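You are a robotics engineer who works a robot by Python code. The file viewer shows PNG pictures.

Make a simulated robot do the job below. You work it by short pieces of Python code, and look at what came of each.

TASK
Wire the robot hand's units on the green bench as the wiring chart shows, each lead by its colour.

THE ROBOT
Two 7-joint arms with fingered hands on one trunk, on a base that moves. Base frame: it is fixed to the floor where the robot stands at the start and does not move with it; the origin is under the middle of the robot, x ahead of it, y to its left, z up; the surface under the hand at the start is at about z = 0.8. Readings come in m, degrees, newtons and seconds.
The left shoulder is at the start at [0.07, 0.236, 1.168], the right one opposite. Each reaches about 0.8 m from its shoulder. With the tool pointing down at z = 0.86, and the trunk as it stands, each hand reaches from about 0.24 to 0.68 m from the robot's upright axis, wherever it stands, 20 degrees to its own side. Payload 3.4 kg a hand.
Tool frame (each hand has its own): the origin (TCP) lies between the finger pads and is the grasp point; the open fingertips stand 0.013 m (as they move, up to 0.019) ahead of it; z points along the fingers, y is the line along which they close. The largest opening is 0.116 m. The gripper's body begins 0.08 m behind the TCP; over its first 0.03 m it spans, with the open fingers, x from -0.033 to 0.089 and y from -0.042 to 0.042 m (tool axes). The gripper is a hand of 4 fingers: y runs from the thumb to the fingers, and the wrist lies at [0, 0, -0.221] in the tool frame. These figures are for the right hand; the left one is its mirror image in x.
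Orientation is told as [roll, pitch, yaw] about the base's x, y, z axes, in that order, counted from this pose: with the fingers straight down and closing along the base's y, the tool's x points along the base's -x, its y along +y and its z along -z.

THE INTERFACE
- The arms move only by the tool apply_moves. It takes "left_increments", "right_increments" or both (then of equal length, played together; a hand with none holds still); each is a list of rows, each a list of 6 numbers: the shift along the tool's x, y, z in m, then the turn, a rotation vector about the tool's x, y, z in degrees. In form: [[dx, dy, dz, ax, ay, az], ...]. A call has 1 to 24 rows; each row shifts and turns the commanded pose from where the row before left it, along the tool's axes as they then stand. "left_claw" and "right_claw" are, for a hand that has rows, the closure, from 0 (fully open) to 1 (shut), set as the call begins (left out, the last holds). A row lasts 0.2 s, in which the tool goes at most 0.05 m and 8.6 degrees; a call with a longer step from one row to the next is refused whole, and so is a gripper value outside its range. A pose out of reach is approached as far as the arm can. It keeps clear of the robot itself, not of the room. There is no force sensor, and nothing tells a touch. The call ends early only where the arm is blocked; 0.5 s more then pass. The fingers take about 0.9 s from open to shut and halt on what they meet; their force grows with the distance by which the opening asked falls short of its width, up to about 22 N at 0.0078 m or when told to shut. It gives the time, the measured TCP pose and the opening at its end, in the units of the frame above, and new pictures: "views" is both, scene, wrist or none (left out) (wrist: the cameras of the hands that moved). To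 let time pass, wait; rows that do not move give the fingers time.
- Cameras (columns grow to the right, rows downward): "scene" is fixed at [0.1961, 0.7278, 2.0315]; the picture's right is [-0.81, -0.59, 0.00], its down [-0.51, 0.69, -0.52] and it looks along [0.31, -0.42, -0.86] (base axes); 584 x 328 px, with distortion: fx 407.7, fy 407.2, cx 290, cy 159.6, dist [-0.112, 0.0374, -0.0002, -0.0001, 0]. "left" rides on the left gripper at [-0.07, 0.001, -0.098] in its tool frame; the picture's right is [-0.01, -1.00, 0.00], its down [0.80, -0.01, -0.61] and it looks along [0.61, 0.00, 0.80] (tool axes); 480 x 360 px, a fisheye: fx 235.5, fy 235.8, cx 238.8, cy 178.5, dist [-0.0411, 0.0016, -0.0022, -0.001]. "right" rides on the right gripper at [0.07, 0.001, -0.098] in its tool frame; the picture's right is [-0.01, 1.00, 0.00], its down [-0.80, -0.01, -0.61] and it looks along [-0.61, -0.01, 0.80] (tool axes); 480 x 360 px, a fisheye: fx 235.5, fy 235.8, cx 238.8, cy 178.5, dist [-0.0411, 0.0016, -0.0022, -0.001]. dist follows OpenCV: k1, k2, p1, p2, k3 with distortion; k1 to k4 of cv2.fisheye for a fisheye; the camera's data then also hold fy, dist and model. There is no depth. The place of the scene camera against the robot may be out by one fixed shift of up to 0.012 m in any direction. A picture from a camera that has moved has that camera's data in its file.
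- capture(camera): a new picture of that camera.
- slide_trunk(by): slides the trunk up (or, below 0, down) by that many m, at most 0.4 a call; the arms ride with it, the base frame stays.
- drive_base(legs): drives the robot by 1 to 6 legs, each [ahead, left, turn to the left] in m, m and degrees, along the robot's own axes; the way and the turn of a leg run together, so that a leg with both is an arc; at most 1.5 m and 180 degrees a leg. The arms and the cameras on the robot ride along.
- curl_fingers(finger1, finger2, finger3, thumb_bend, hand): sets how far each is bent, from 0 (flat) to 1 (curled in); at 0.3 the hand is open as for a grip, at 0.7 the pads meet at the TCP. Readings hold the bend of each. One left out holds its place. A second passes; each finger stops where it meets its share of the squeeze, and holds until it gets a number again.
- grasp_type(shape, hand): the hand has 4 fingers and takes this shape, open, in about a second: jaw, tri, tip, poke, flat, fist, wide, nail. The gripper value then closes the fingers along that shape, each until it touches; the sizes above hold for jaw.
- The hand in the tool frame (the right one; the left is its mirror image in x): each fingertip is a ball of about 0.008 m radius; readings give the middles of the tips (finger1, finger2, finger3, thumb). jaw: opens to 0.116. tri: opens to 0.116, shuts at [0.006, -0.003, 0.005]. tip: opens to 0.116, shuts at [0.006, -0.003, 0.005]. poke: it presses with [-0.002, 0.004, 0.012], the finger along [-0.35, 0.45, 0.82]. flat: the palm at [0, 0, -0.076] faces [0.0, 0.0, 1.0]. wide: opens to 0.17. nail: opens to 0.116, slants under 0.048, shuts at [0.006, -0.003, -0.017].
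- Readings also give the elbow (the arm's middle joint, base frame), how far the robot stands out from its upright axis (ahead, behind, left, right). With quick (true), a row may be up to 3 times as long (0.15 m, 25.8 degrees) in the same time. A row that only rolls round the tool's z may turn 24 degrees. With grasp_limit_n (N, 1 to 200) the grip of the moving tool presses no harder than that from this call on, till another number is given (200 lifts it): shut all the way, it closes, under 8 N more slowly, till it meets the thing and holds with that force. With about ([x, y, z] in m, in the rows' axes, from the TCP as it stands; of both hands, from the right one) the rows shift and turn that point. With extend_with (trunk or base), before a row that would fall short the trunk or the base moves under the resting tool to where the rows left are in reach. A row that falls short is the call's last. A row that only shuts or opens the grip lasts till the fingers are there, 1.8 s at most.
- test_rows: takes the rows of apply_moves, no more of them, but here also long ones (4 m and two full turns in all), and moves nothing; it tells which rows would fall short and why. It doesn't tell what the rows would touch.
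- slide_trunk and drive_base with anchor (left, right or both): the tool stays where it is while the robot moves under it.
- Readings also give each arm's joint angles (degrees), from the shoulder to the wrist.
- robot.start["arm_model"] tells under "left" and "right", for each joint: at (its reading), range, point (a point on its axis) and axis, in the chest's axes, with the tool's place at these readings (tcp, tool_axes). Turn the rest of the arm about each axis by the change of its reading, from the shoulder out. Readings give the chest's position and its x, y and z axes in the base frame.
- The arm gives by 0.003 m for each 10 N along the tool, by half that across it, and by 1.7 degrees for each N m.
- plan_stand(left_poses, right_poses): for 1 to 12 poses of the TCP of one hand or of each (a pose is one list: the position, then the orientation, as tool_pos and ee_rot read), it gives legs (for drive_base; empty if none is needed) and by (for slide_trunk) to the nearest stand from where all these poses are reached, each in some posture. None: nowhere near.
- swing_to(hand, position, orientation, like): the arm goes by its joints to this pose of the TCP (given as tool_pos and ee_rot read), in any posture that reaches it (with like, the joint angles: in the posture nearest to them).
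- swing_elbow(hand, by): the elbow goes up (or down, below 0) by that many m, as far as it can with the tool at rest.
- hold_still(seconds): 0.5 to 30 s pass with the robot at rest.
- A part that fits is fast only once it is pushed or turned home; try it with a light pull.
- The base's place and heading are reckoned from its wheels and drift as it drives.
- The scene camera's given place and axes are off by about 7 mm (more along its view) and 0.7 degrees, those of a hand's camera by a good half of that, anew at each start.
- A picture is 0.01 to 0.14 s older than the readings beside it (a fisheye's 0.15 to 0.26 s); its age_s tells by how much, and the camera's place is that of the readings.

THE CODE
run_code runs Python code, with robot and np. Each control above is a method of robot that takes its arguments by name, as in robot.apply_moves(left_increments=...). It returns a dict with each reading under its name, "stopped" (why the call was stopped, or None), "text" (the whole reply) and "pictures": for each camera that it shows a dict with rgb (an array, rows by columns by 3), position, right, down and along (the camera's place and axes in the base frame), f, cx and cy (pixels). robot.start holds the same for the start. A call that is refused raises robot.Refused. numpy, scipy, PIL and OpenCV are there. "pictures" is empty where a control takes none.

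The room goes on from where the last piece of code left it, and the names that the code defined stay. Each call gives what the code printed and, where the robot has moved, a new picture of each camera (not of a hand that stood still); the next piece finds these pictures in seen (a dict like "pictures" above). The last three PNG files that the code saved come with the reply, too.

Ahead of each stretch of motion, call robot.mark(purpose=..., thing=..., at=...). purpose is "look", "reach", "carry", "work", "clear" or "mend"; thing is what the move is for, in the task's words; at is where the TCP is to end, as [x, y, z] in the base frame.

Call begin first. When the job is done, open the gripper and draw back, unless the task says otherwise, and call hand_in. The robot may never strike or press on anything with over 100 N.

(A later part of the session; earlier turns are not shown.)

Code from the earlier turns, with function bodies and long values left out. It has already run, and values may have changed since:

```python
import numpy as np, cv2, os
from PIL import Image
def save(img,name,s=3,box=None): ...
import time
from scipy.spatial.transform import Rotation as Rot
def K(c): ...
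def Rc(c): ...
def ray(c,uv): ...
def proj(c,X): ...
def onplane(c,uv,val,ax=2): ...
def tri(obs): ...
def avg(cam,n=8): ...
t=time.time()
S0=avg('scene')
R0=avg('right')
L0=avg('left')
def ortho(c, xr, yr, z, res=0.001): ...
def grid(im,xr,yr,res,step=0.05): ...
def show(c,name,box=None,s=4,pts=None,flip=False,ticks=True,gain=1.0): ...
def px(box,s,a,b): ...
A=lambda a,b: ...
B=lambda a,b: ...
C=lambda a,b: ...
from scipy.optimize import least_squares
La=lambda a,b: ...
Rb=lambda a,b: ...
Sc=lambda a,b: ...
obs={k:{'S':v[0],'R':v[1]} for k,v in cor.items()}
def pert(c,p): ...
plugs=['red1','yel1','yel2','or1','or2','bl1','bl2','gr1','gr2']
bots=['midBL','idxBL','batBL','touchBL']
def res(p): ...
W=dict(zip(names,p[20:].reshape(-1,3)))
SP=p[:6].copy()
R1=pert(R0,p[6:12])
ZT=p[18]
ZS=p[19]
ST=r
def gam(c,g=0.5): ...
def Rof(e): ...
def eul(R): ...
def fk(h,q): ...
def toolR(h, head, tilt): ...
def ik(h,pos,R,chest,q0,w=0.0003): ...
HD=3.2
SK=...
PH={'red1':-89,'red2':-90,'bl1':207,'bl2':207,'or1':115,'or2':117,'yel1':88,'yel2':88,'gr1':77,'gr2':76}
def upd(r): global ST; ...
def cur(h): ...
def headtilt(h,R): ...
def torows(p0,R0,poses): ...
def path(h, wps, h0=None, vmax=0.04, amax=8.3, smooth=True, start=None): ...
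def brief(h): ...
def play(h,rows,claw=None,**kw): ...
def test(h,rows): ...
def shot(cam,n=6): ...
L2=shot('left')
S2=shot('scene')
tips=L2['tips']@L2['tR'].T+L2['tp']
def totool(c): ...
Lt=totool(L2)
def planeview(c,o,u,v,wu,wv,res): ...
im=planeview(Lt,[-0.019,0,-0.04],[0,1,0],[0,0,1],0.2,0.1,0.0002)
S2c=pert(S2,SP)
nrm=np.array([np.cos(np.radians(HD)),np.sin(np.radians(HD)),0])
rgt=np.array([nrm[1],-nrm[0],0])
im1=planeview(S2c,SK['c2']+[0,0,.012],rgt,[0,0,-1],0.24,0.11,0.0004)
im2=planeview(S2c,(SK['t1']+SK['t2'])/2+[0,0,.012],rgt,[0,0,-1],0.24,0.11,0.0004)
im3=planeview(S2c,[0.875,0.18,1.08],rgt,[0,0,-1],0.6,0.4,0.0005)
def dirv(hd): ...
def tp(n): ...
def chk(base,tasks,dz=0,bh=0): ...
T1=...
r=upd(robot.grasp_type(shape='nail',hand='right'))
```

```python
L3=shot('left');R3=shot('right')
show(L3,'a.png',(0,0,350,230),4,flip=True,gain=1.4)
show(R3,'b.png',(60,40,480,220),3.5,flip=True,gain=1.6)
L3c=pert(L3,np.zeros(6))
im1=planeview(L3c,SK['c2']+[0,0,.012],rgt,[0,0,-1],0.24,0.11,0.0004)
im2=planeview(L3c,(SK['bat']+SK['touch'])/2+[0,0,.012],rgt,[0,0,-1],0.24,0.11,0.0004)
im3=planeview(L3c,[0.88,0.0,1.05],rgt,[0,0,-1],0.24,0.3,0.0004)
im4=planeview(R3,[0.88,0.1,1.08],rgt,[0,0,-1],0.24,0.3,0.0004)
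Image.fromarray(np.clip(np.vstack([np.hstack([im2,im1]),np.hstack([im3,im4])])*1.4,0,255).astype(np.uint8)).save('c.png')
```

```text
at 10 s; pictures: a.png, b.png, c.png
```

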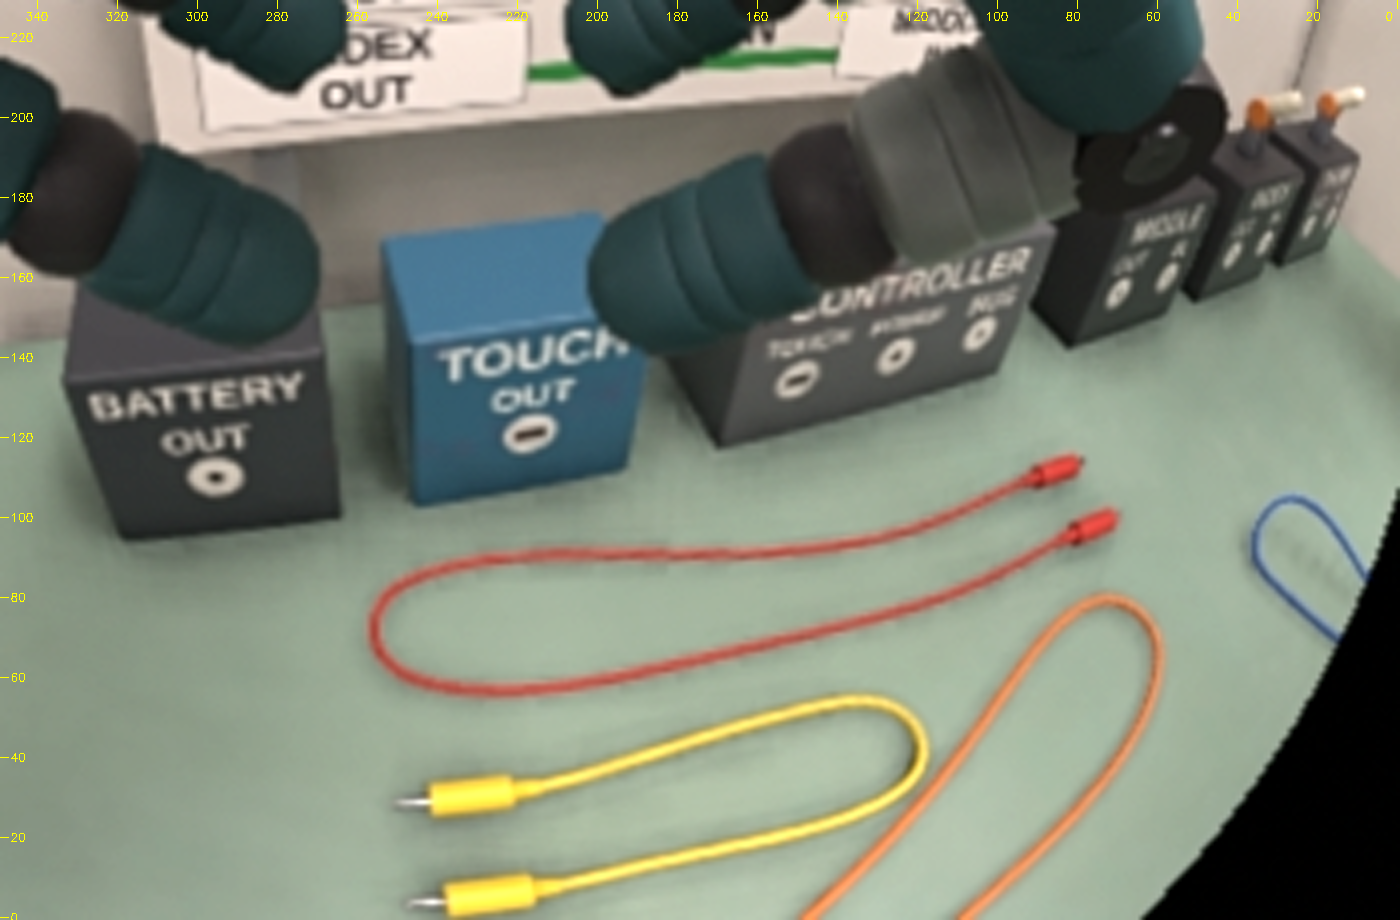

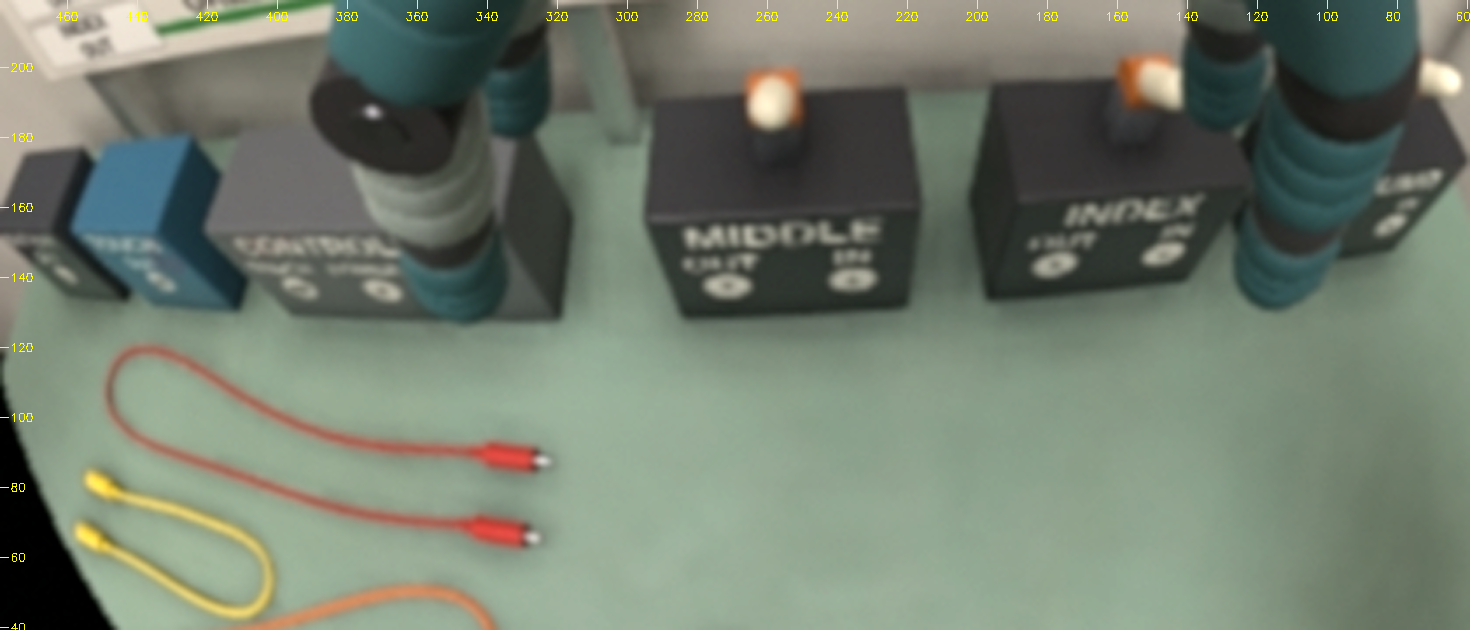

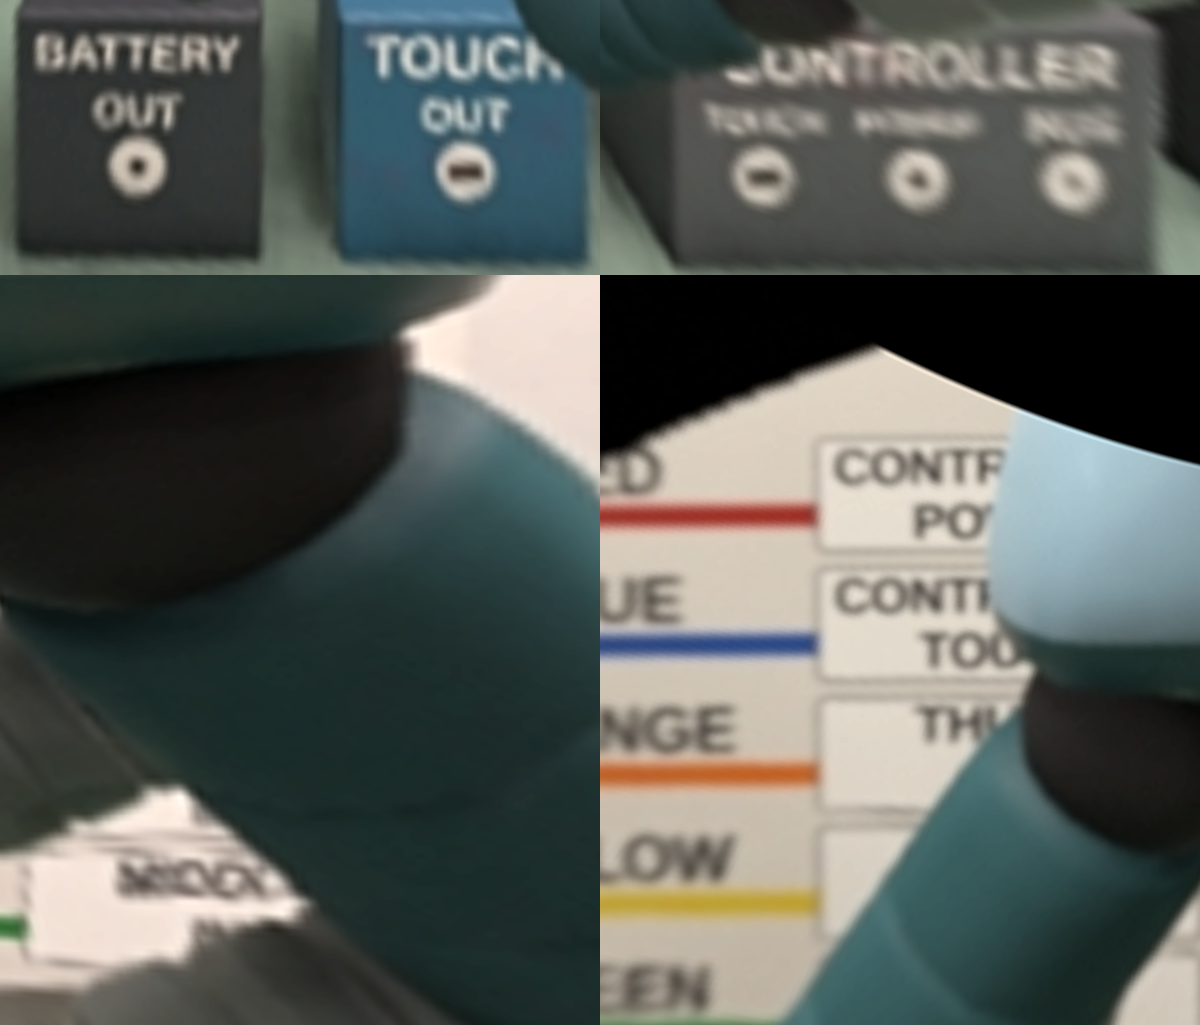

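```python
SK['cTOUCH']=SK['c1'];SK['cPOWER']=SK['c2'];SK['thOUT']=SK['t1'];SK['thIN']=SK['t2']
tg=W['gr1']-0.0215*dirv(77); tg[2]=0.84
rows=path('right',[(np.r_[tg[:2],0.95],77,0),(tg,77,0)]); print(len(rows)); test('right',rows)
robot.mark(purpose="reach",thing="green lead's first plug",at=list(tg))
r=play('right',rows,claw=0.78)
R4=shot('right')
tips=R4['tips']@R4['tR'].T+R4['tp']; print(R4['tips'])
show(R4,'a.png',(100,40,380,300),4,pts=proj(R4,np.r_[tips,[W['gr1'],W['gr2']]]),flip=True,gain=1.6)
Rt=totool(R4); print(Rt['position'],Rt['right'],Rt['down'],Rt['along'])
```

```text
12
every row is in reach
right fingertips at the last pose, as now bent (base frame): [[0.432, -0.349, 0.836], [0.441, -0.312, 0.836], [0.569, -0.342, 0.836], [0.561, -0.379, 0.836]]
right pos [ 0.5003 -0.3463  0.8393] head/tilt [77.1  0.1] rot [0.2, -0.1, 77.1] w 0.024 q [65.8, 88.9, -87.9, 131.2, -105.1, 73.9, 57.3] elbow [0.2729, -0.5264, 1.1533] t 13.1 stopped None
[[ 0.0186  0.0203 -0.0168]
 [-0.0186  0.0207 -0.017 ]
 [-0.0189 -0.0213 -0.0165]
 [ 0.019  -0.0202 -0.0173]]
[ 0.07164706  0.00082334 -0.09882293] [-1.02318162e-02  9.99925426e-01  1.08244492e-04] [-0.79427485 -0.00815397 -0.60744682] [-0.60735673 -0.00625903  0.79434424]
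at 13 s; pictures: scene, right, a.png
```

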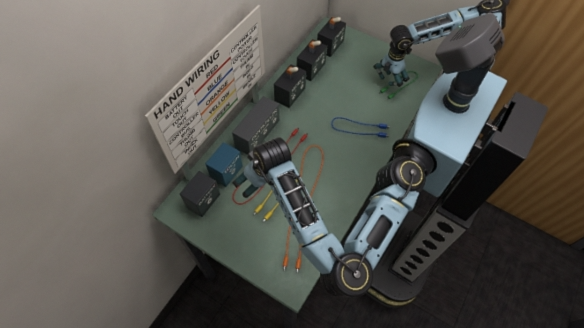

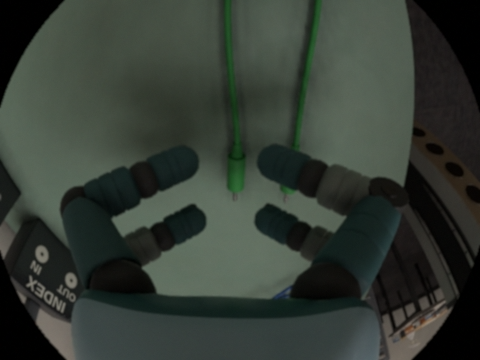

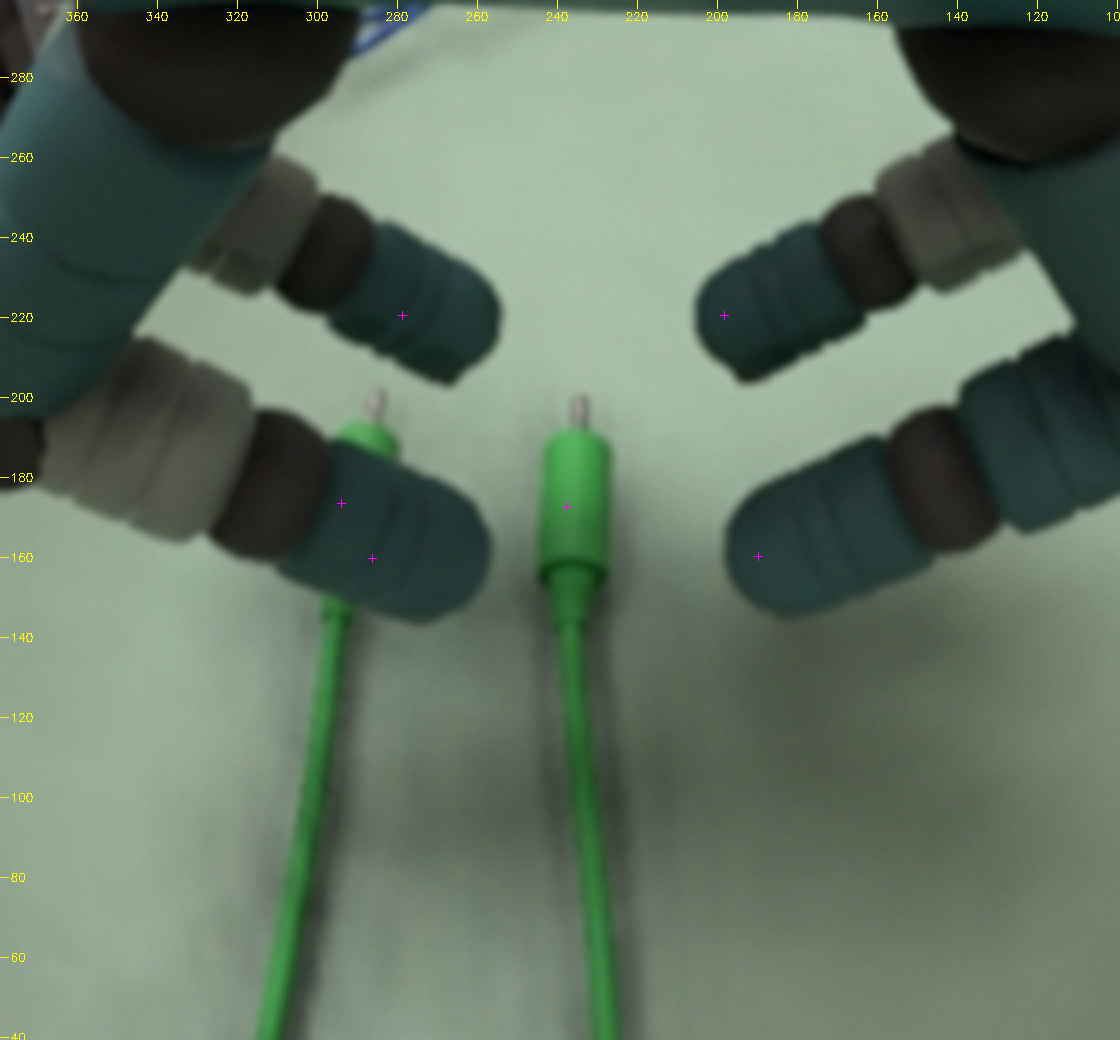

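```python
from scipy.ndimage import map_coordinates, gaussian_filter, gaussian_filter1d
def samp(img,uv): return map_coordinates(img,[uv[...,1],uv[...,0]],order=1,mode='nearest')
def lum(c): return c['rgb'].astype(float).mean(2)
def ringfit(c,X0,r0=0.0115,it=3,dr=0.004,arc=None,ret=False,fixr=None):
    g=lum(c); X=np.array(X0,float); up=np.array([0,0,1.])
    # coarse search
    a=np.arange(-0.012,0.0121,0.001); ang=np.radians(np.arange(0,360,7.5)) if arc is None else np.radians(np.arange(arc[0],arc[1],5.))
    D=np.cos(ang)[:,None]*rgt+np.sin(ang)[:,None]*up
    best=-1e9
    for i in a:
        for j in a:
            C_=X+i*rgt+j*up; s=np.mean(samp(g,proj(c,C_+D*(r0-.003)))-samp(g,proj(c,C_+D*(r0+.002))))
            if s>best: best=s;Cb=C_
    X=Cb; r=r0
    for _ in range(it):
        rs=np.arange(r-dr,r+dr,0.0001); pts=X+D[:,None,:]*rs[None,:,None]
        v=samp(g,proj(c,pts.reshape(-1,3))).reshape(len(ang),-1); d=-gaussian_filter1d(v,4,axis=1,order=1,mode='nearest')
        e=rs[d.argmax(1)]; w=d.max(1); w=np.clip(w/np.percentile(w,70),0,1); P2=np.stack([np.cos(ang)*e,np.sin(ang)*e],1)
        f=lambda p:w*(np.hypot(P2[:,0]-p[0],P2[:,1]-p[1])-(p[2] if fixr is None else fixr))*1000
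        s=least_squares(f,[0,0,r],loss='cauchy',f_scale=0.25,x_scale=1e-3); X=X+s.x[0]*rgt+s.x[1]*up; r=s.x[2] if fixr is None else fixr; dr=0.0025
    return proj(c,X)[0],r,X,np.median(np.abs(s.fun)),best
def ballfit(c,uv0,rpx,side):
    # side=+1: tip faces +u
    g=lum(c); ang=np.radians(np.arange(-65,66,5.)); D=np.stack([side*np.cos(ang),np.sin(ang)],1); uv=np.array(uv0,float)
    rgb=c['rgb'].astype(float)
    for dr in(6,3):
        rs=np.arange(rpx-dr,rpx+dr,0.1); P2=uv+D[:,None]*rs[None,:,None]
        d=sum(gaussian_filter1d(samp(rgb[...,k],P2),5,axis=1,order=1,mode='nearest')**2 for k in range(3))
        E=uv+D*rs[d.argmax(1)][:,None]
        s=least_squares(lambda p:np.linalg.norm(E-p,axis=1)-rpx,uv,loss='cauchy',f_scale=.4); uv=s.x
    return uv,np.median(np.abs(s.fun))
def tipobs(c,du):
    t=totool(c); out=[]
    for T in c['tips']:
        u=proj(t,T)[0]+[du,0]; rp=0.008/np.linalg.norm(T-t['position'])*235.5
        uv,e=ballfit(c,u,rp,1 if u[0]<235 else -1); out.append((T,uv)); print('  tip',T,(uv-proj(t,T)[0]).round(1),round(e,2))
    return out
R4['tipobs']=tipobs(R4,-9); L2['tipobs']=tipobs(L2,1); L3['tipobs']=tipobs(L3,1)
for nm,c,ks in(('R0',R1,['midOUT','midIN','idxOUT','idxIN','bus','touch','bat']),('R3',R3,['midOUT','midIN','idxOUT','idxIN','cPOWER','cTOUCH','thIN','touch']),('L2',L2,['touch']),('L3',L3,['bat','touch','cTOUCH','cPOWER','bus','midOUT','midIN']),('R4',R4,['idxOUT','idxIN'])):
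    o={}
    for k in ks:
        uv,r_,X,e,b=ringfit(c,SK[k]); o[k]=uv; print(nm,k,uv.round(1),round(r_*1000,2),((X-SK[k])*1000).round(1),round(e,2),round(b))
    globals()[nm]['obs']=o
```

```text
tip [ 0.0186  0.0203 -0.0168] [-10.6   1.9] 0.2
  tip [-0.0186  0.0207 -0.017 ] [-9.2 -0.5] 0.22
  tip [-0.0189 -0.0213 -0.0165] [-7.8 -0.1] 0.14
  tip [ 0.019  -0.0202 -0.0173] [-10.6   1.6] 0.24
  tip [-0.019   0.021  -0.0174] [-5.3 -1. ] 0.13
  tip [ 0.019   0.0208 -0.0176] [-5.3 -1.5] 0.11
  tip [ 0.0189 -0.021  -0.0168] [-2.8  0.5] 0.13
  tip [-0.0193 -0.0206 -0.0181] [-2.2 -0.4] 0.47
  tip [-0.019   0.021  -0.0174] [-2.7 -1.6] 0.16
  tip [ 0.019   0.0208 -0.0176] [-3.2 -2.3] 0.1
  tip [ 0.0189 -0.021  -0.0168] [-0.8 -0.1] 0.21
  tip [-0.0193 -0.0206 -0.0181] [-0.1 -0.5] 0.18
R0 midOUT [255.7 210.9] 11.39 [-0.   0.3 -1.4] 0.28 50
R0 midIN [227.1 212.1] 11.55 [-0.   0.4 -0.9] 0.25 50
R0 idxOUT [181.5 213.5] 11.55 [ 0.  -0.5 -0.4] 0.31 50
R0 idxIN [156.5 213.9] 11.73 [-0.   0.4 -0.5] 0.41 48
R0 bus [315.2 206.9] 11.27 [ 0.  -0.1  0. ] 0.36 39
R0 touch [403.5 197.6] 12.91 [-0.   0.4  0.4] 0.49 20
R0 bat [433.9 193.3] 12.27 [-0.1  1.6  0.5] 0.82 26
R3 midOUT [271.6 137.7] 11.57 [ 0.3 -5.9 -7. ] 0.28 45
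R3 midIN [235.9 139.6] 11.14 [ 0.3 -5.4 -4.9] 0.25 43
R3 idxOUT [178.1 143.8] 11.42 [ 0.3 -5.9 -3.5] 0.58 41
R3 idxIN [147.  146.9] 11.46 [ 0.3 -5.1 -3.8] 0.53 41
R3 cPOWER [370.1 136.3] 11.48 [ 0.5 -9.  -5.6] 0.62 30
R3 cTOUCH [393.8 136.9] 11.72 [  0.7 -12.2  -4.9] 0.5 20
R3 thIN [ 82.5 155.1] 10.37 [ 0.3 -5.8 -4.2] 0.5 28
R3 touch [433.5 138.8] 11.72 [ 0.5 -9.8 -5.2] 0.48 14
L2 touch [225.1 177.7] 11.53 [ 0.3 -4.9 -3. ] 0.33 60
L3 bat [295.5 110.2] 11.23 [-0.   0.8  0.7] 0.2 85
L3 touch [217.  121.1] 11.42 [ 0.1 -1.6 -1.4] 0.2 66
L3 cTOUCH [150.1 134.6] 11.41 [ 0.4 -7.4 -3. ] 0.48 51
L3 cPOWER [125.3 140.4] 11.05 [ 0.4 -7.1 -4.7] 0.58 55
L3 bus [104.5 146.2] 11.15 [ 0.4 -6.7 -4.6] 0.68 52
L3 midOUT [ 69.7 156.1] 10.97 [  0.8 -14.4  -9.2] 0.59 45
L3 midIN [ 57.6 160.2] 11.8 [  0.8 -13.9  -8.6] 0.68 39
R4 idxOUT [ 70.7 280. ] 11.34 [-0.1  2.  -0.7] 0.17 81
R4 idxIN [ 41.5 253.7] 11.34 [-0.2  3.9 -0.7] 0.15 85
at 13 s; pictures: none, as the robot has not moved
```

```python
for c,h in((R0,'right'),(L0,'left')):
    c['tp']=np.array(robot.start[h+'_tool_pos']); c['tR']=Rof(robot.start[h+'_ee_rot'])
R0['obs']=R1['obs']
PICS=[]
def addpic(c,h,ep): c['hand']=h;c['ep']=ep;c.setdefault('obs',{});PICS.append(c)
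for c,h,ep in((R0,'right',0),(L0,'left',0),(L2,'left',0),(R3,'right',1),(L3,'left',1),(R4,'right',1)): 
    addpic(c,h,ep); t=totool(c); print(h,t['position'].round(4),np.degrees(Rot.from_matrix(Rc(t)).as_rotvec()).round(2))
NOM={}
for h in('left','right'):
    ts=[totool(c) for c in PICS if c['hand']==h]
    NOM[h]=(np.mean([t['position'] for t in ts],0),Rot.from_matrix([Rc(t) for t in ts]).mean().as_matrix())
def fused(c):
    pc,Rn=NOM[c['hand']]; R2=Rc(c)@Rn.T; R=Rot.from_matrix([R2,c['tR']]).mean().as_matrix()
    return (c['tp']+c['position']-R@pc)/2,R
ren={'touchOUT':'touch','batOUT':'bat'}
S0['obs']={}
for n,o in obs.items():
    m=ren.get(n,n)
    if 'S' in o: S0['obs'][m]=np.array(o['S'])
    if 'R' in o and m not in R0['obs']: R0['obs'][m]=np.array(o['R'])
    if 'L' in o: L0['obs'][m]=np.array(o['L'])
S0['obs'].update(cTOUCH=np.array(B(768,382)),cPOWER=np.array(B(838,294)),thOUT=np.array(A(1152,256)),thIN=np.array(A(1202,192)))
L3['obs'].update(yel1=np.array([350-(472+.5)/4-.5,230-(797+.5)/4-.5]),yel2=np.array([350-(490+.5)/4-.5,230-(896+.5)/4-.5]),red1=np.array([350-(1056+.5)/4-.5,230-(470+.5)/4-.5]))
R4['obs']['gr1']=np.array([380-(576+.5)/4-.5,300-(509+.5)/4-.5])
SOCKS=['bat','touch','cTOUCH','cPOWER','bus','midOUT','midIN','idxOUT','idxIN','thOUT','thIN']
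PT={k:v.copy() for k,v in W.items() if k not in ren}; PT.update({k:SK[k].copy() for k in SOCKS})
CAL={'left':np.zeros(6),'right':np.zeros(6)}; EP={0:np.zeros(3),1:np.zeros(3)}; EPC={0:np.zeros(2),1:np.array([0.175,-0.02])}; RP=0.006
def camtool(h,cal=None):
    cal=CAL[h] if cal is None else cal; pc,Rn=NOM[h]
    return pc+cal[:3],Rot.from_rotvec(cal[3:]).as_matrix()@Rn
def mk(c,p,R):
    d={k:c[k] for k in('f','fy','cx','cy','dist','model','rgb')}; d['position']=p; d['right'],d['down'],d['along']=R.T; return d
def toworld(p,R,e,ep):
    Rz=Rot.from_rotvec([0,0,e[2]]).as_matrix(); o=np.r_[EPC[ep],0]
    return Rz@(p-o)+o+[e[0],e[1],0],Rz@R
def wcam(c,cal=None,e=None,dp=None):
    if 'fz' not in c: c['fz']=fused(c)
    p,R=c['fz']; p,R=toworld(p,R,EP[c['ep']] if e is None else e,c['ep'])
    if dp is not None: p=p+dp[:3];R=Rot.from_rotvec(dp[3:]).as_matrix()@R
    pc,Rn=camtool(c['hand'],cal); return mk(c,p+R@pc,R@Rn)
def tcam(c): return mk(c,*camtool(c['hand']))
def BA(verbose=True):
    global SP,ZT,ZS,HD,nrm,rgt
    nm=sorted({k for c in PICS+[S0] for k in c['obs']}); eps=[e for e in EP if e>0]
    x0=np.r_[CAL['left'],CAL['right'],SP,ZT,ZS,np.radians(HD),nrm@PT['bus'],np.concatenate([EP[e] for e in eps]),np.concatenate([c.get('dp',np.zeros(6)) for c in PICS]),np.concatenate([PT[n] for n in nm])]
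    i1=22+3*len(eps); i2=i1+6*len(PICS)
    def f(x,rep=False):
        cal={'left':x[:6],'right':x[6:12]}; E={0:np.zeros(3)}; E.update({e:x[22+3*i:25+3*i] for i,e in enumerate(eps)}); X=dict(zip(nm,x[i2:].reshape(-1,3))); r=[]
        for j,c in enumerate(PICS):
            dp=x[i1+6*j:i1+6*j+6]; w=wcam(c,cal[c['hand']],E[c['ep']],dp); ks=list(c['obs'])
            if ks:
                e=proj(w,[X[k] for k in ks])-np.array([c['obs'][k] for k in ks]); r+=list((e/np.array([0.3 if k in SOCKS else 0.8 for k in ks])[:,None]).ravel())
                if rep: print(j,c['hand'],(dp[:3]*1000).round(1),np.degrees(dp[3:]).round(2),{k:list(np.round(v,1)) for k,v in zip(ks,e.tolist()) if np.abs(v).max()>0.6})
            if 'tipobs' in c:
                t=mk(c,*camtool(c['hand'],cal[c['hand']])); e=proj(t,[a for a,b in c['tipobs']])-np.array([b for a,b in c['tipobs']]); r+=list((e/[1.0,1.5]).ravel())
                if rep: print('   tips',e.round(1).tolist())
            r+=list(dp[:3]/0.0006)+list(dp[3:]/np.radians(.12))
        ks=list(S0['obs']); e=proj(pert(S0,x[12:18]),[X[k] for k in ks])-np.array([S0['obs'][k] for k in ks]); r+=list(e.ravel()/0.5)
        n_=np.array([np.cos(x[20]),np.sin(x[20]),0])
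        for n in nm:
            if n in plugs: r.append((X[n][2]-x[18]-RP)/0.0005)
            if n in bots: r+=[(X[n][2]-x[18])/0.0005]
            if n in SOCKS: r+=[(X[n][2]-x[19])/0.0002,(X[n]@n_-x[21])/0.001]
        r+=list(x[12:15]/0.008)+list(x[15:18]/np.radians(.5))
        for h in cal: r+=list(cal[h][:3]/0.003)+list(cal[h][3:]/np.radians(.35))
        for e in eps: r+=list(E[e][:2]/0.006)+[E[e][2]/np.radians(.6)]
        return np.array(r)
    s=least_squares(f,x0,loss='soft_l1',f_scale=2,x_scale='jac',max_nfev=25); x=s.x
    if verbose: f(x,True)
    CAL['left']=x[:6];CAL['right']=x[6:12];SP=x[12:18];ZT,ZS=x[18:20];HD=np.degrees(x[20]); nrm=dirv(HD); rgt=np.array([nrm[1],-nrm[0],0])
    for i,e in enumerate(eps): EP[e]=x[22+3*i:25+3*i]
    for j,c in enumerate(PICS): c['dp']=x[i1+6*j:i1+6*j+6]
    PT.update(dict(zip(nm,x[i2:].reshape(-1,3))))
    sd=np.sqrt(np.diag(np.linalg.inv(s.jac.T@s.jac)))
    print('cost',round(s.cost,1),'n',len(s.fun)-len(x),'ZT',round(ZT,4),'ZS',round(ZS,4),'HD',round(HD,2),'sd',(sd[18:20]*1000).round(2))
    for i,h in enumerate(('left','right')): print(h,(CAL[h][:3]*1000).round(1),np.degrees(CAL[h][3:]).round(2),'sd',(sd[6*i:6*i+3]*1000).round(1))
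    for e in eps: print('ep',e,(EP[e][:2]*1000).round(1),round(np.degrees(EP[e][2]),2))
    if verbose:
        for k in SOCKS: print(k,PT[k].round(4),round((PT[k]@nrm-x[21])*1000,1),round(PT[k]@rgt*1000,1))
t=time.time();BA();print(time.time()-t)
```

```text
Traceback (most recent call last):
  File "code17", line 4, in <module>
    R0['obs']=R1['obs']
              ~~^^^^^^^
KeyError: 'obs'
at 13 s; pictures: none, as the robot has not moved
```

```python
PICS=[]
def addpic(c,h,ep): c['hand']=h;c['ep']=ep;c.setdefault('obs',{});PICS.append(c)
for c,h,ep in((R0,'right',0),(L0,'left',0),(L2,'left',0),(R3,'right',1),(L3,'left',1),(R4,'right',1)): 
    addpic(c,h,ep); t=totool(c); print(h,t['position'].round(4),np.degrees(Rot.from_matrix(Rc(t)).as_rotvec()).round(2))
NOM={}
for h in('left','right'):
    ts=[totool(c) for c in PICS if c['hand']==h]
    NOM[h]=(np.mean([t['position'] for t in ts],0),Rot.from_matrix([Rc(t) for t in ts]).mean().as_matrix())
def fused(c):
    pc,Rn=NOM[c['hand']]; R2=Rc(c)@Rn.T; R=Rot.from_matrix([R2,c['tR']]).mean().as_matrix()
    return (c['tp']+c['position']-R@pc)/2,R
ren={'touchOUT':'touch','batOUT':'bat'}
S0['obs']={}
for n,o in obs.items():
    m=ren.get(n,n)
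    if 'S' in o: S0['obs'][m]=np.array(o['S'])
    if 'R' in o and m not in R0['obs']: R0['obs'][m]=np.array(o['R'])
    if 'L' in o: L0['obs'][m]=np.array(o['L'])
S0['obs'].update(cTOUCH=np.array(B(768,382)),cPOWER=np.array(B(838,294)),thOUT=np.array(A(1152,256)),thIN=np.array(A(1202,192)))
L3['obs'].update(yel1=np.array([350-(472+.5)/4-.5,230-(797+.5)/4-.5]),yel2=np.array([350-(490+.5)/4-.5,230-(896+.5)/4-.5]),red1=np.array([350-(1056+.5)/4-.5,230-(470+.5)/4-.5]))
R4['obs']['gr1']=np.array([380-(576+.5)/4-.5,300-(509+.5)/4-.5])
SOCKS=['bat','touch','cTOUCH','cPOWER','bus','midOUT','midIN','idxOUT','idxIN','thOUT','thIN']
PT={k:v.copy() for k,v in W.items() if k not in ren}; PT.update({k:SK[k].copy() for k in SOCKS})
CAL={'left':np.zeros(6),'right':np.zeros(6)}; EP={0:np.zeros(3),1:np.zeros(3)}; EPC={0:np.zeros(2),1:np.array([0.175,-0.02])}; RP=0.006
def camtool(h,cal=None):
    cal=CAL[h] if cal is None else cal; pc,Rn=NOM[h]
    return pc+cal[:3],Rot.from_rotvec(cal[3:]).as_matrix()@Rn
def mk(c,p,R):
    d={k:c[k] for k in('f','fy','cx','cy','dist','model','rgb')}; d['position']=p; d['right'],d['down'],d['along']=R.T; return d
def toworld(p,R,e,ep):
    Rz=Rot.from_rotvec([0,0,e[2]]).as_matrix(); o=np.r_[EPC[ep],0]
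    return Rz@(p-o)+o+[e[0],e[1],0],Rz@R
def wcam(c,cal=None,e=None,dp=None):
    if 'fz' not in c: c['fz']=fused(c)
    p,R=c['fz']; p,R=toworld(p,R,EP[c['ep']] if e is None else e,c['ep'])
    if dp is not None: p=p+dp[:3];R=Rot.from_rotvec(dp[3:]).as_matrix()@R
    pc,Rn=camtool(c['hand'],cal); return mk(c,p+R@pc,R@Rn)
def tcam(c): return mk(c,*camtool(c['hand']))
def BA(verbose=True):
    global SP,ZT,ZS,HD,nrm,rgt
    nm=sorted({k for c in PICS+[S0] for k in c['obs']}); eps=[e for e in EP if e>0]
    x0=np.r_[CAL['left'],CAL['right'],SP,ZT,ZS,np.radians(HD),nrm@PT['bus'],np.concatenate([EP[e] for e in eps]),np.concatenate([c.get('dp',np.zeros(6)) for c in PICS]),np.concatenate([PT[n] for n in nm])]
    i1=22+3*len(eps); i2=i1+6*len(PICS)
    def f(x,rep=False):
        cal={'left':x[:6],'right':x[6:12]}; E={0:np.zeros(3)}; E.update({e:x[22+3*i:25+3*i] for i,e in enumerate(eps)}); X=dict(zip(nm,x[i2:].reshape(-1,3))); r=[]
        for j,c in enumerate(PICS):
            dp=x[i1+6*j:i1+6*j+6]; w=wcam(c,cal[c['hand']],E[c['ep']],dp); ks=list(c['obs'])
            if ks:
                e=proj(w,[X[k] for k in ks])-np.array([c['obs'][k] for k in ks]); r+=list((e/np.array([0.3 if k in SOCKS else 0.8 for k in ks])[:,None]).ravel())
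                if rep: print(j,c['hand'],(dp[:3]*1000).round(1),np.degrees(dp[3:]).round(2),{k:np.round(v,1).tolist() for k,v in zip(ks,e.tolist()) if np.abs(v).max()>0.6})
            if 'tipobs' in c:
                t=mk(c,*camtool(c['hand'],cal[c['hand']])); e=proj(t,[a for a,b in c['tipobs']])-np.array([b for a,b in c['tipobs']]); r+=list((e/[1.0,1.5]).ravel())
                if rep: print('   tips',e.round(1).tolist())
            r+=list(dp[:3]/0.0006)+list(dp[3:]/np.radians(.12))
        ks=list(S0['obs']); e=proj(pert(S0,x[12:18]),[X[k] for k in ks])-np.array([S0['obs'][k] for k in ks]); r+=list(e.ravel()/0.5)
        n_=np.array([np.cos(x[20]),np.sin(x[20]),0])
        for n in nm:
            if n in plugs: r.append((X[n][2]-x[18]-RP)/0.0005)
            if n in bots: r+=[(X[n][2]-x[18])/0.0005]
            if n in SOCKS: r+=[(X[n][2]-x[19])/0.0002,(X[n]@n_-x[21])/0.001]
        r+=list(x[12:15]/0.008)+list(x[15:18]/np.radians(.5))
        for h in cal: r+=list(cal[h][:3]/0.003)+list(cal[h][3:]/np.radians(.35))
        for e in eps: r+=list(E[e][:2]/0.006)+[E[e][2]/np.radians(.6)]
        return np.array(r)
    s=least_squares(f,x0,loss='soft_l1',f_scale=2,x_scale='jac',max_nfev=25); x=s.x
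    if verbose: f(x,True)
    CAL['left']=x[:6];CAL['right']=x[6:12];SP=x[12:18];ZT,ZS=x[18:20];HD=np.degrees(x[20]); nrm=dirv(HD); rgt=np.array([nrm[1],-nrm[0],0])
    for i,e in enumerate(eps): EP[e]=x[22+3*i:25+3*i]
    for j,c in enumerate(PICS): c['dp']=x[i1+6*j:i1+6*j+6]
    PT.update(dict(zip(nm,x[i2:].reshape(-1,3))))
    sd=np.sqrt(np.diag(np.linalg.inv(s.jac.T@s.jac)))
    print('cost',round(s.cost,1),'n',len(s.fun)-len(x),'ZT',round(ZT,4),'ZS',round(ZS,4),'HD',round(HD,2),'sd',(sd[18:20]*1000).round(2))
    for i,h in enumerate(('left','right')): print(h,(CAL[h][:3]*1000).round(1),np.degrees(CAL[h][3:]).round(2),'sd',(sd[6*i:6*i+3]*1000).round(1))
    for e in eps: print('ep',e,(EP[e][:2]*1000).round(1),round(np.degrees(EP[e][2]),2))
    if verbose:
        for k in SOCKS: print(k,PT[k].round(4),round((PT[k]@nrm-x[21])*1000,1),round(PT[k]@rgt*1000,1))
t=time.time();BA();print(time.time()-t)
```

```text
right [ 0.0718  0.0003 -0.0976] [-29.13 -29.36  86.98]
left [-0.0707  0.0009 -0.0957] [-29.16  29.26 -86.96]
left [-0.0704  0.0009 -0.0959] [-29.26  29.36 -86.98]
right [ 0.0694 -0.0001 -0.0972] [-29.06 -29.4   87.03]
left [-0.0702 -0.     -0.0954] [-29.15  29.4  -86.94]
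right [ 0.0716  0.0008 -0.0988] [-29.17 -29.48  87.06]
0 right [-0.1  0.   0. ] [-0.05  0.03  0.04] {'midTL': [-0.4, 0.9], 'gr1': [-0.5, -0.6]}
1 left [ 0.1 -0.3 -0.3] [-0.04 -0.03 -0.  ] {'or1': [0.7, -0.1], 'or2': [0.7, -0.1], 'bl2': [-0.6, -0.7]}
2 left [0.1 0.2 0.1] [ 0.03 -0.03  0.06] {}
   tips [[-0.2, -0.4], [0.5, 2.0], [-0.1, 0.4], [-0.5, -0.6]]
3 right [-0.   0.2  0.3] [ 0.07 -0.02 -0.01] {}
4 left [-0.2 -0.1 -0.1] [-0.06  0.05 -0.06] {}
   tips [[-0.1, -0.4], [0.6, 2.0], [-0.2, 0.3], [-0.3, -0.9]]
5 right [ 0.2 -0.1  0.1] [ 0.    0.01 -0.07] {}
   tips [[-1.0, -0.9], [-0.0, 0.5], [0.2, 0.2], [1.2, 0.1]]
cost 27.2 n 131 ZT 0.8006 ZS 0.8374 HD 2.91 sd [1.11 0.98]
left [ 2.2 -0.9  1.5] [ 0.08 -0.18 -0.42] sd [0.5 0.3 0.5]
right [ 2.1  4.7 -2.6] [-0.36  0.04  0.14] sd [0.7 0.4 0.8]
ep 1 [-2.2  0.3] 0.08
bat [0.7284 0.4452 0.8374] -0.1 -407.7
touch [0.7349 0.3152 0.8374] -0.2 -277.4
cTOUCH [0.7418 0.1854 0.8374] 0.1 -147.5
cPOWER [0.7447 0.1251 0.8374] -0.0 -87.2
bus [0.7481 0.0653 0.8374] 0.3 -27.2
midOUT [ 0.7545 -0.0646  0.8374] 0.1 102.8
midIN [ 0.7576 -0.1245  0.8374] 0.1 162.8
idxOUT [ 0.7624 -0.2242  0.8374] -0.2 262.6
idxIN [ 0.7654 -0.2839  0.8374] -0.1 322.4
thOUT [ 0.7704 -0.3797  0.8374] -0.0 418.3
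thIN [ 0.7736 -0.4421  0.8374] -0.0 480.8
2.530830144882202
at 13 s; pictures: none, as the robot has not moved
```

```python
def axisv(hd,pit): return dirv(hd)*np.cos(np.radians(pit))+np.array([0,0,np.sin(np.radians(pit))])
def sil(c,F,a,D):
    # F: centre of the body's front face, a: unit axis (forward). returns points, outward 3D offsets, labels
    rb,Lb,rr,Lr,rp,Lp=D; P_=[];N=[];lab=[]
    v=c['position']-F; v=v-a*(v@a); d=np.linalg.norm(v); e1=v/d; e2=np.cross(a,e1)
    def side(r,ts,l):
        cs=r/d; sn=np.sqrt(1-cs*cs)
        for sg in(1,-1):
            n=cs*e1+sg*sn*e2
            for t in ts: P_.append(F+a*t+r*n);N.append(n);lab.append(l)
    side(rb,np.linspace(-Lb+.002,-.002,10),'side')
    for t,l,sg in((0,'front',1),(-Lb,'rear',-1)):
        for an in np.radians(np.linspace(-55,55,9)):
            n=np.cos(an)*e1+np.sin(an)*e2; P_.append(F+a*t+rb*n);N.append(a*sg);lab.append(l)
    side(rr,np.linspace(-Lb-Lr+.001,-Lb-.005,3),'relief')
    side(rp,np.linspace(Lp*.55,Lp*.85,3),'pin')
    P_.append(F+a*(Lp-rp)+rp*np.cross(e2,(F+a*Lp-c['position'])/np.linalg.norm(F+a*Lp-c['position']))*np.sign(a@np.cross(e2,F+a*Lp-c['position'])));N.append(a);lab.append('tip')
    return np.array(P_),np.array(N),np.array(lab)
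def edges(c,uv,nn,rng):
    rgb=c['rgb'].astype(float); ts=np.arange(-rng-1.5,rng+1.5,0.1); P2=uv[:,None]+nn[:,None]*ts[None,:,None]
    tt=np.stack([-nn[:,1],nn[:,0]],1)[:,None]
    d=sum(gaussian_filter1d(sum(samp(rgb[...,k],P2+tt*o) for o in(-.7,0,.7))/3,5,axis=1,order=1,mode='nearest')**2 for k in range(3))**.5*10
    d[:,np.abs(ts)>rng]=0; j=d.argmax(1); return ts[j],d.max(1)
def plugfit(c,mod,p0,sig,use=('side','front','rear'),rngs=(4,2.5,1.5,1.2),mask=None):
    p=np.array(p0,float); p0=p.copy(); sig=np.array(sig,float)
    for rng in rngs:
        P_,N,lab=sil(c,*mod(p)); uv=proj(c,P_); nn=proj(c,P_+N*1e-4)-uv
        # normals across the outline
        for l in set(lab):
            idx=np.where(lab==l)[0]
            if l=='tip': continue
            for g in ([idx] if l in('front','rear') else np.split(idx,2)):
                t=np.gradient(uv[g],axis=0); n=np.stack([-t[:,1],t[:,0]],1); nn[g]=n*np.sign((n*nn[g]).sum(1))[:,None]
        nn/=np.linalg.norm(nn,axis=1)[:,None]
        o,st=edges(c,uv,nn,rng); E=uv+nn*o[:,None]; w=np.isin(lab,use)*np.clip(st/8,0,1)
        if mask is not None: w=w*mask(uv,lab)
        s=least_squares(lambda q:np.r_[w*((proj(c,sil(c,*mod(q))[0])-E)*nn).sum(1)/0.4,(q-p0)/sig],p,loss='soft_l1',x_scale=sig); p=s.x
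    sd=np.sqrt(np.diag(np.linalg.inv(s.jac.T@s.jac)))
    return p,proj(c,sil(c,*mod(p))[0]),sd
def show2(c,name,ctr,half=(40,40),s=12,pts=None,gain=1.6,pts2=None):
    x0,y0=int(ctr[0]-half[0]),int(ctr[1]-half[1]); x1,y1=x0+2*half[0],y0+2*half[1]
    x0=max(x0,0);y0=max(y0,0)
    im=cv2.resize(np.clip(c['rgb'][y0:y1,x0:x1]*gain,0,255).astype(np.uint8),None,fx=s,fy=s,interpolation=cv2.INTER_CUBIC); h,w=im.shape[:2]
    im=np.ascontiguousarray(im[::-1,::-1]); T=lambda u,v:(int(round(w-1-((u-x0+.5)*s-.5))),int(round(h-1-((v-y0+.5)*s-.5))))
    for u in range((x0+9)//10*10,x1,10): a,_=T(u,0); cv2.line(im,(a,0),(a,8),(255,255,0),1); cv2.putText(im,str(u),(a-12,20),0,.4,(255,255,0),1)
    for v in range((y0+9)//10*10,y1,10): _,b=T(0,v); cv2.line(im,(0,b),(8,b),(255,255,0),1); cv2.putText(im,str(v),(10,b+4),0,.4,(255,255,0),1)
    for P_,col in((pts,(255,0,255)),(pts2,(0,255,255))):
        if P_ is not None:
            for p in np.array(P_).reshape(-1,2): cv2.circle(im,T(*p),2,col,-1)
    if name: Image.fromarray(im).save(name)
    return im
w4=wcam(R4,dp=R4['dp'])
def mod(p): return np.array([p[0],p[1],ZT+p[3]]),axisv(p[2],0),(p[3],p[4],p[5],0.011,p[6],p[7])
F0=PT['gr1']+0.015*dirv(77)
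p,uv,sd=plugfit(w4,mod,[F0[0],F0[1],77,0.006,0.03,0.003,0.00175,0.014],[.005,.005,5,.001,.005,.001,.001,.005],use=('side','front','rear','relief','pin','tip'))
print(p.round(4),sd.round(4)); show2(w4,'a.png',(236,170),(30,40),pts=uv)
```

```text
[ 5.04700e-01 -3.10200e-01  7.41394e+01  6.10000e-03  2.71000e-02
  6.20000e-03  2.00000e-03  1.36000e-02] [1.000e-04 2.000e-04 2.467e-01 1.000e-04 2.000e-04 2.000e-04 1.000e-04
 5.000e-04]
at 13 s; pictures: a.png
```

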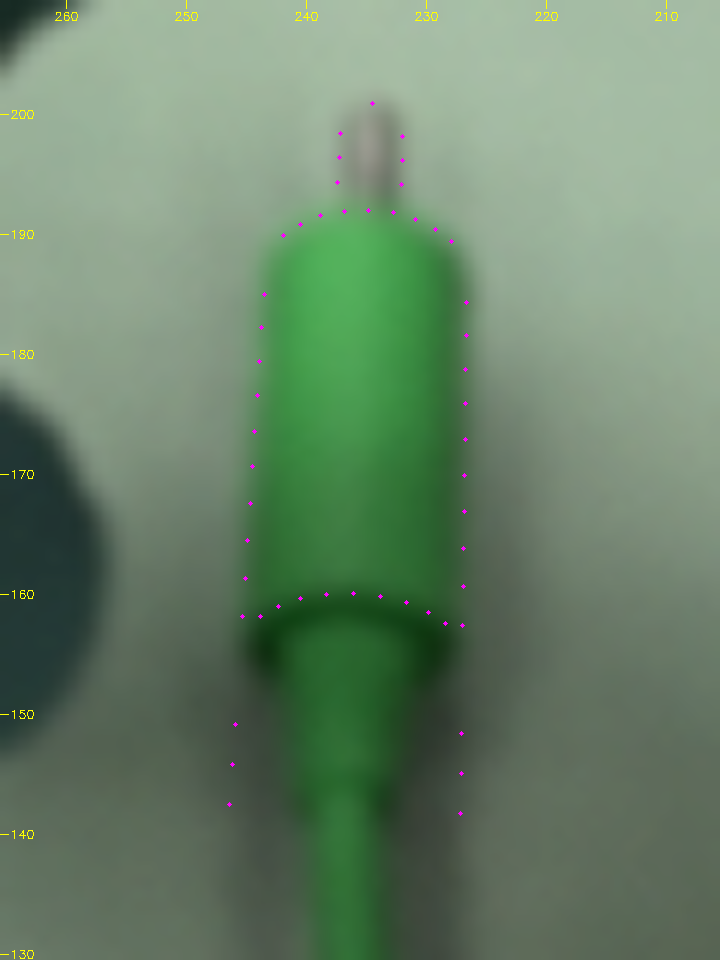

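```python
JK=(0.006,0.0273,0.0033,0.010,0.0018,0.014)
def wpose(c):
    if 'fz' not in c: c['fz']=fused(c)
    p,R=toworld(*c['fz'],EP[c['ep']],c['ep']); dp=c.get('dp',np.zeros(6))
    return p+dp[:3],Rot.from_rotvec(dp[3:]).as_matrix()@R
EPN=1
def look(h,n=6):
    c=shot(h,n); c['hand']=h;c['ep']=EPN;c['obs']={}; return c
def wc(c): return wcam(c,dp=c.get('dp'))
def tablefit(c,F0,hd0,D=JK,name='a.png',use=('side','front','rear','pin'),rngs=(4,2.5,1.5,1.2),mask=None):
    w=wc(c); mod=lambda p:(np.array([p[0],p[1],ZT+D[0]]),axisv(p[2],0),D)
    p,uv,sd=plugfit(w,mod,[F0[0],F0[1],hd0],[.005,.005,8],use=use,rngs=rngs,mask=mask)
    if name: show2(w,name,uv.mean(0),(45,45),10,pts=uv)
    print('plug',p.round(4),sd.round(4)); return mod(p)[0],p[2]
F,hd=tablefit(R4,p[:2],75,name=None)
t4=tcam(R4)
for x in(-0.019,-0.014): print(onplane(t4,[(267.5,203),(192.5,203.5)],x,0).round(4))
def left_of(hd): return dirv(hd+90)
tg=F-(0.017+0.019)*dirv(hd)-0.0015*left_of(hd); tg[2]=0.7915
st=wpose(R4); print(st[0],tg)
rows=path('right',[(np.r_[tg[:2],0.812],hd,0)],start=st,vmax=0.015)
rows+=[[0,0,0.008,0,0,0],[0,0,0.006,0,0,0],[0,0,0.004,0,0,0],[0,0,0.0025,0,0,0]]
robot.mark(purpose="reach",thing="green lead's first plug",at=list(tg))
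r=play('right',rows)
R5=look('right'); print(R5['tips'],wpose(R5)[0])
show(R5,'a.png',(140,100,340,270),6,flip=True,gain=1.8)
```

```text
plug [ 0.5048 -0.3098 74.0565] [1.000e-04 1.000e-04 2.977e-01]
[[-0.019   0.0209 -0.003 ]
 [-0.019  -0.0222 -0.0028]]
[[-0.014   0.0201 -0.0083]
 [-0.014  -0.0207 -0.0081]]
[ 0.49846387 -0.34586929  0.83988036] [ 0.49635582 -0.34486963  0.7915    ]
right pos [ 0.4976 -0.3441  0.7926] head/tilt [73.9 -0.2] rot [-0.1, 0.2, 73.9] w 0.025 q [60.4, 84.6, -91.3, 127.1, -112.1, 67.7, 63.0] elbow [0.291, -0.5262, 1.14] t 15.2 stopped None
[[ 0.0186  0.0203 -0.0168]
 [-0.0186  0.0207 -0.017 ]
 [-0.0189 -0.0213 -0.0165]
 [ 0.0181 -0.0199 -0.0178]] [ 0.49622112 -0.34314454  0.79220393]
at 15 s; pictures: scene, right, a.png
```

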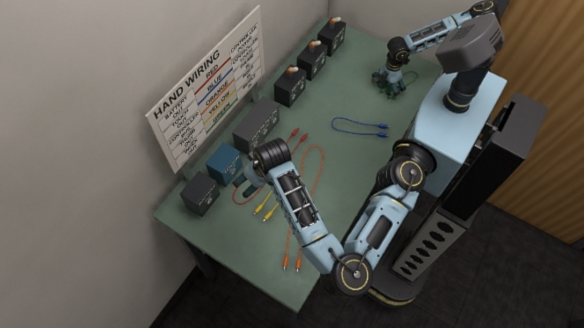

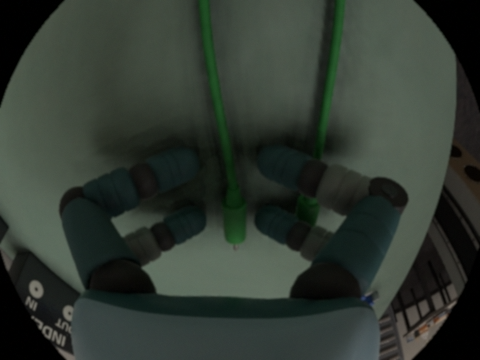

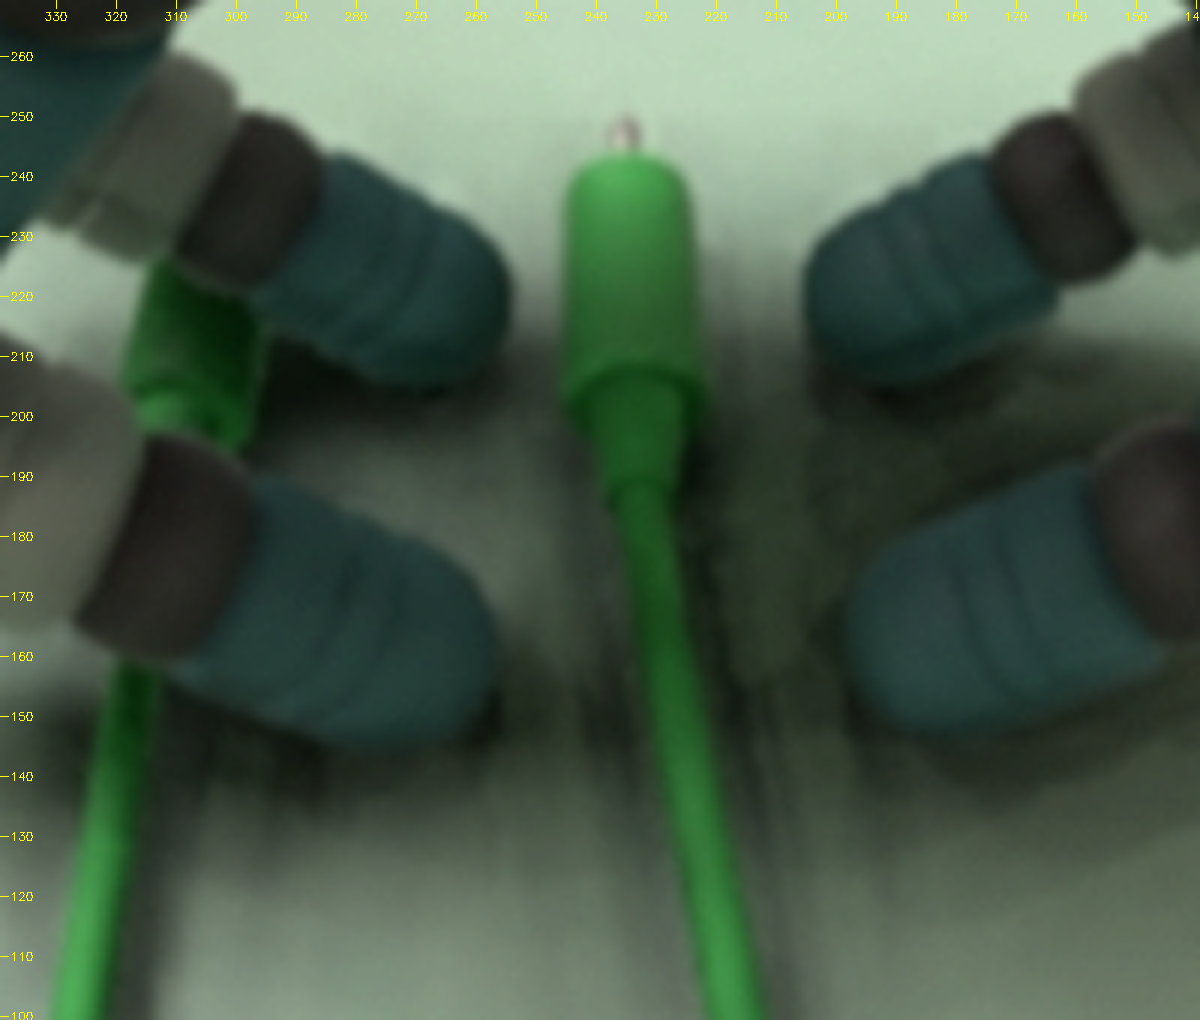

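```python
r=play('right',[[0,0,0,0,0,0]],claw=1.0,grasp_limit_n=5)
print(r['text'])
R6=look('right'); print(R6['tips'],wpose(R6)[0])
show(R6,'a.png',(140,100,340,270),6,flip=True,gain=1.8)
```

```text
right pos [ 0.4976 -0.3443  0.7927] head/tilt [73.9 -0.1] rot [-0.2, 0.1, 73.9] w 0.0016 q [60.4, 84.6, -91.3, 127.1, -112.1, 67.7, 62.9] elbow [0.291, -0.5262, 1.14] t 16.3 stopped None
clock: 16.3
left_tool_pos: [0.5722, 0.3769, 1.0606]
left_ee_rot: [0.0, 20.0, 169.9]
left_grip_width: 0.0259
left_shape: nail
left_bend: [0.65, 0.65, 0.65, 0.48]
left_fingertips: [[-0.019, 0.021, -0.0174], [0.019, 0.0208, -0.0176], [0.0189, -0.021, -0.0168], [-0.0193, -0.0206, -0.0181]]
left_joint angles: [110.2, 99.2, -88.4, 123.6, 94.2, -90.4, -74.9]
left_elbow: [0.23, 0.4924, 1.1618]
right_tool_pos: [0.4976, -0.3443, 0.7927]
right_ee_rot: [-0.2, 0.1, 73.9]
right_grip_width: 0.0016
right_shape: nail
right_bend: [0.74, 0.72, 0.72, 0.54]
right_fingertips: [[0.0191, 0.0096, -0.0168], [-0.0196, 0.0124, -0.0169], [-0.0189, -0.0125, -0.0165], [0.0192, -0.008, -0.0174]]
right_joint angles: [60.4, 84.6, -91.3, 127.1, -112.1, 67.7, 62.9]
right_elbow: [0.291, -0.5262, 1.14]
right joints allow a turn about the tool's z of: [110.0, -230.0]
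trunk travel left (down, up): [-0.672, 0.268]
robot x, y, heading: [0.1755, -0.0194, -0.3]
stands out: [0.425, 0.263, 0.572, 0.57]
chest position: [0.175, -0.0213, 1.1667]
chest axes: [[1.0, -0.0021, -0.0013], [0.0021, 1.0, -0.0003], [0.0013, 0.0003, 1.0]]
[[ 0.0191  0.0096 -0.0168]
 [-0.0196  0.0124 -0.0169]
 [-0.0189 -0.0125 -0.0165]
 [ 0.0192 -0.008  -0.0174]] [ 0.49642815 -0.34339224  0.7925169 ]
at 16 s; pictures: scene, right, a.png
```

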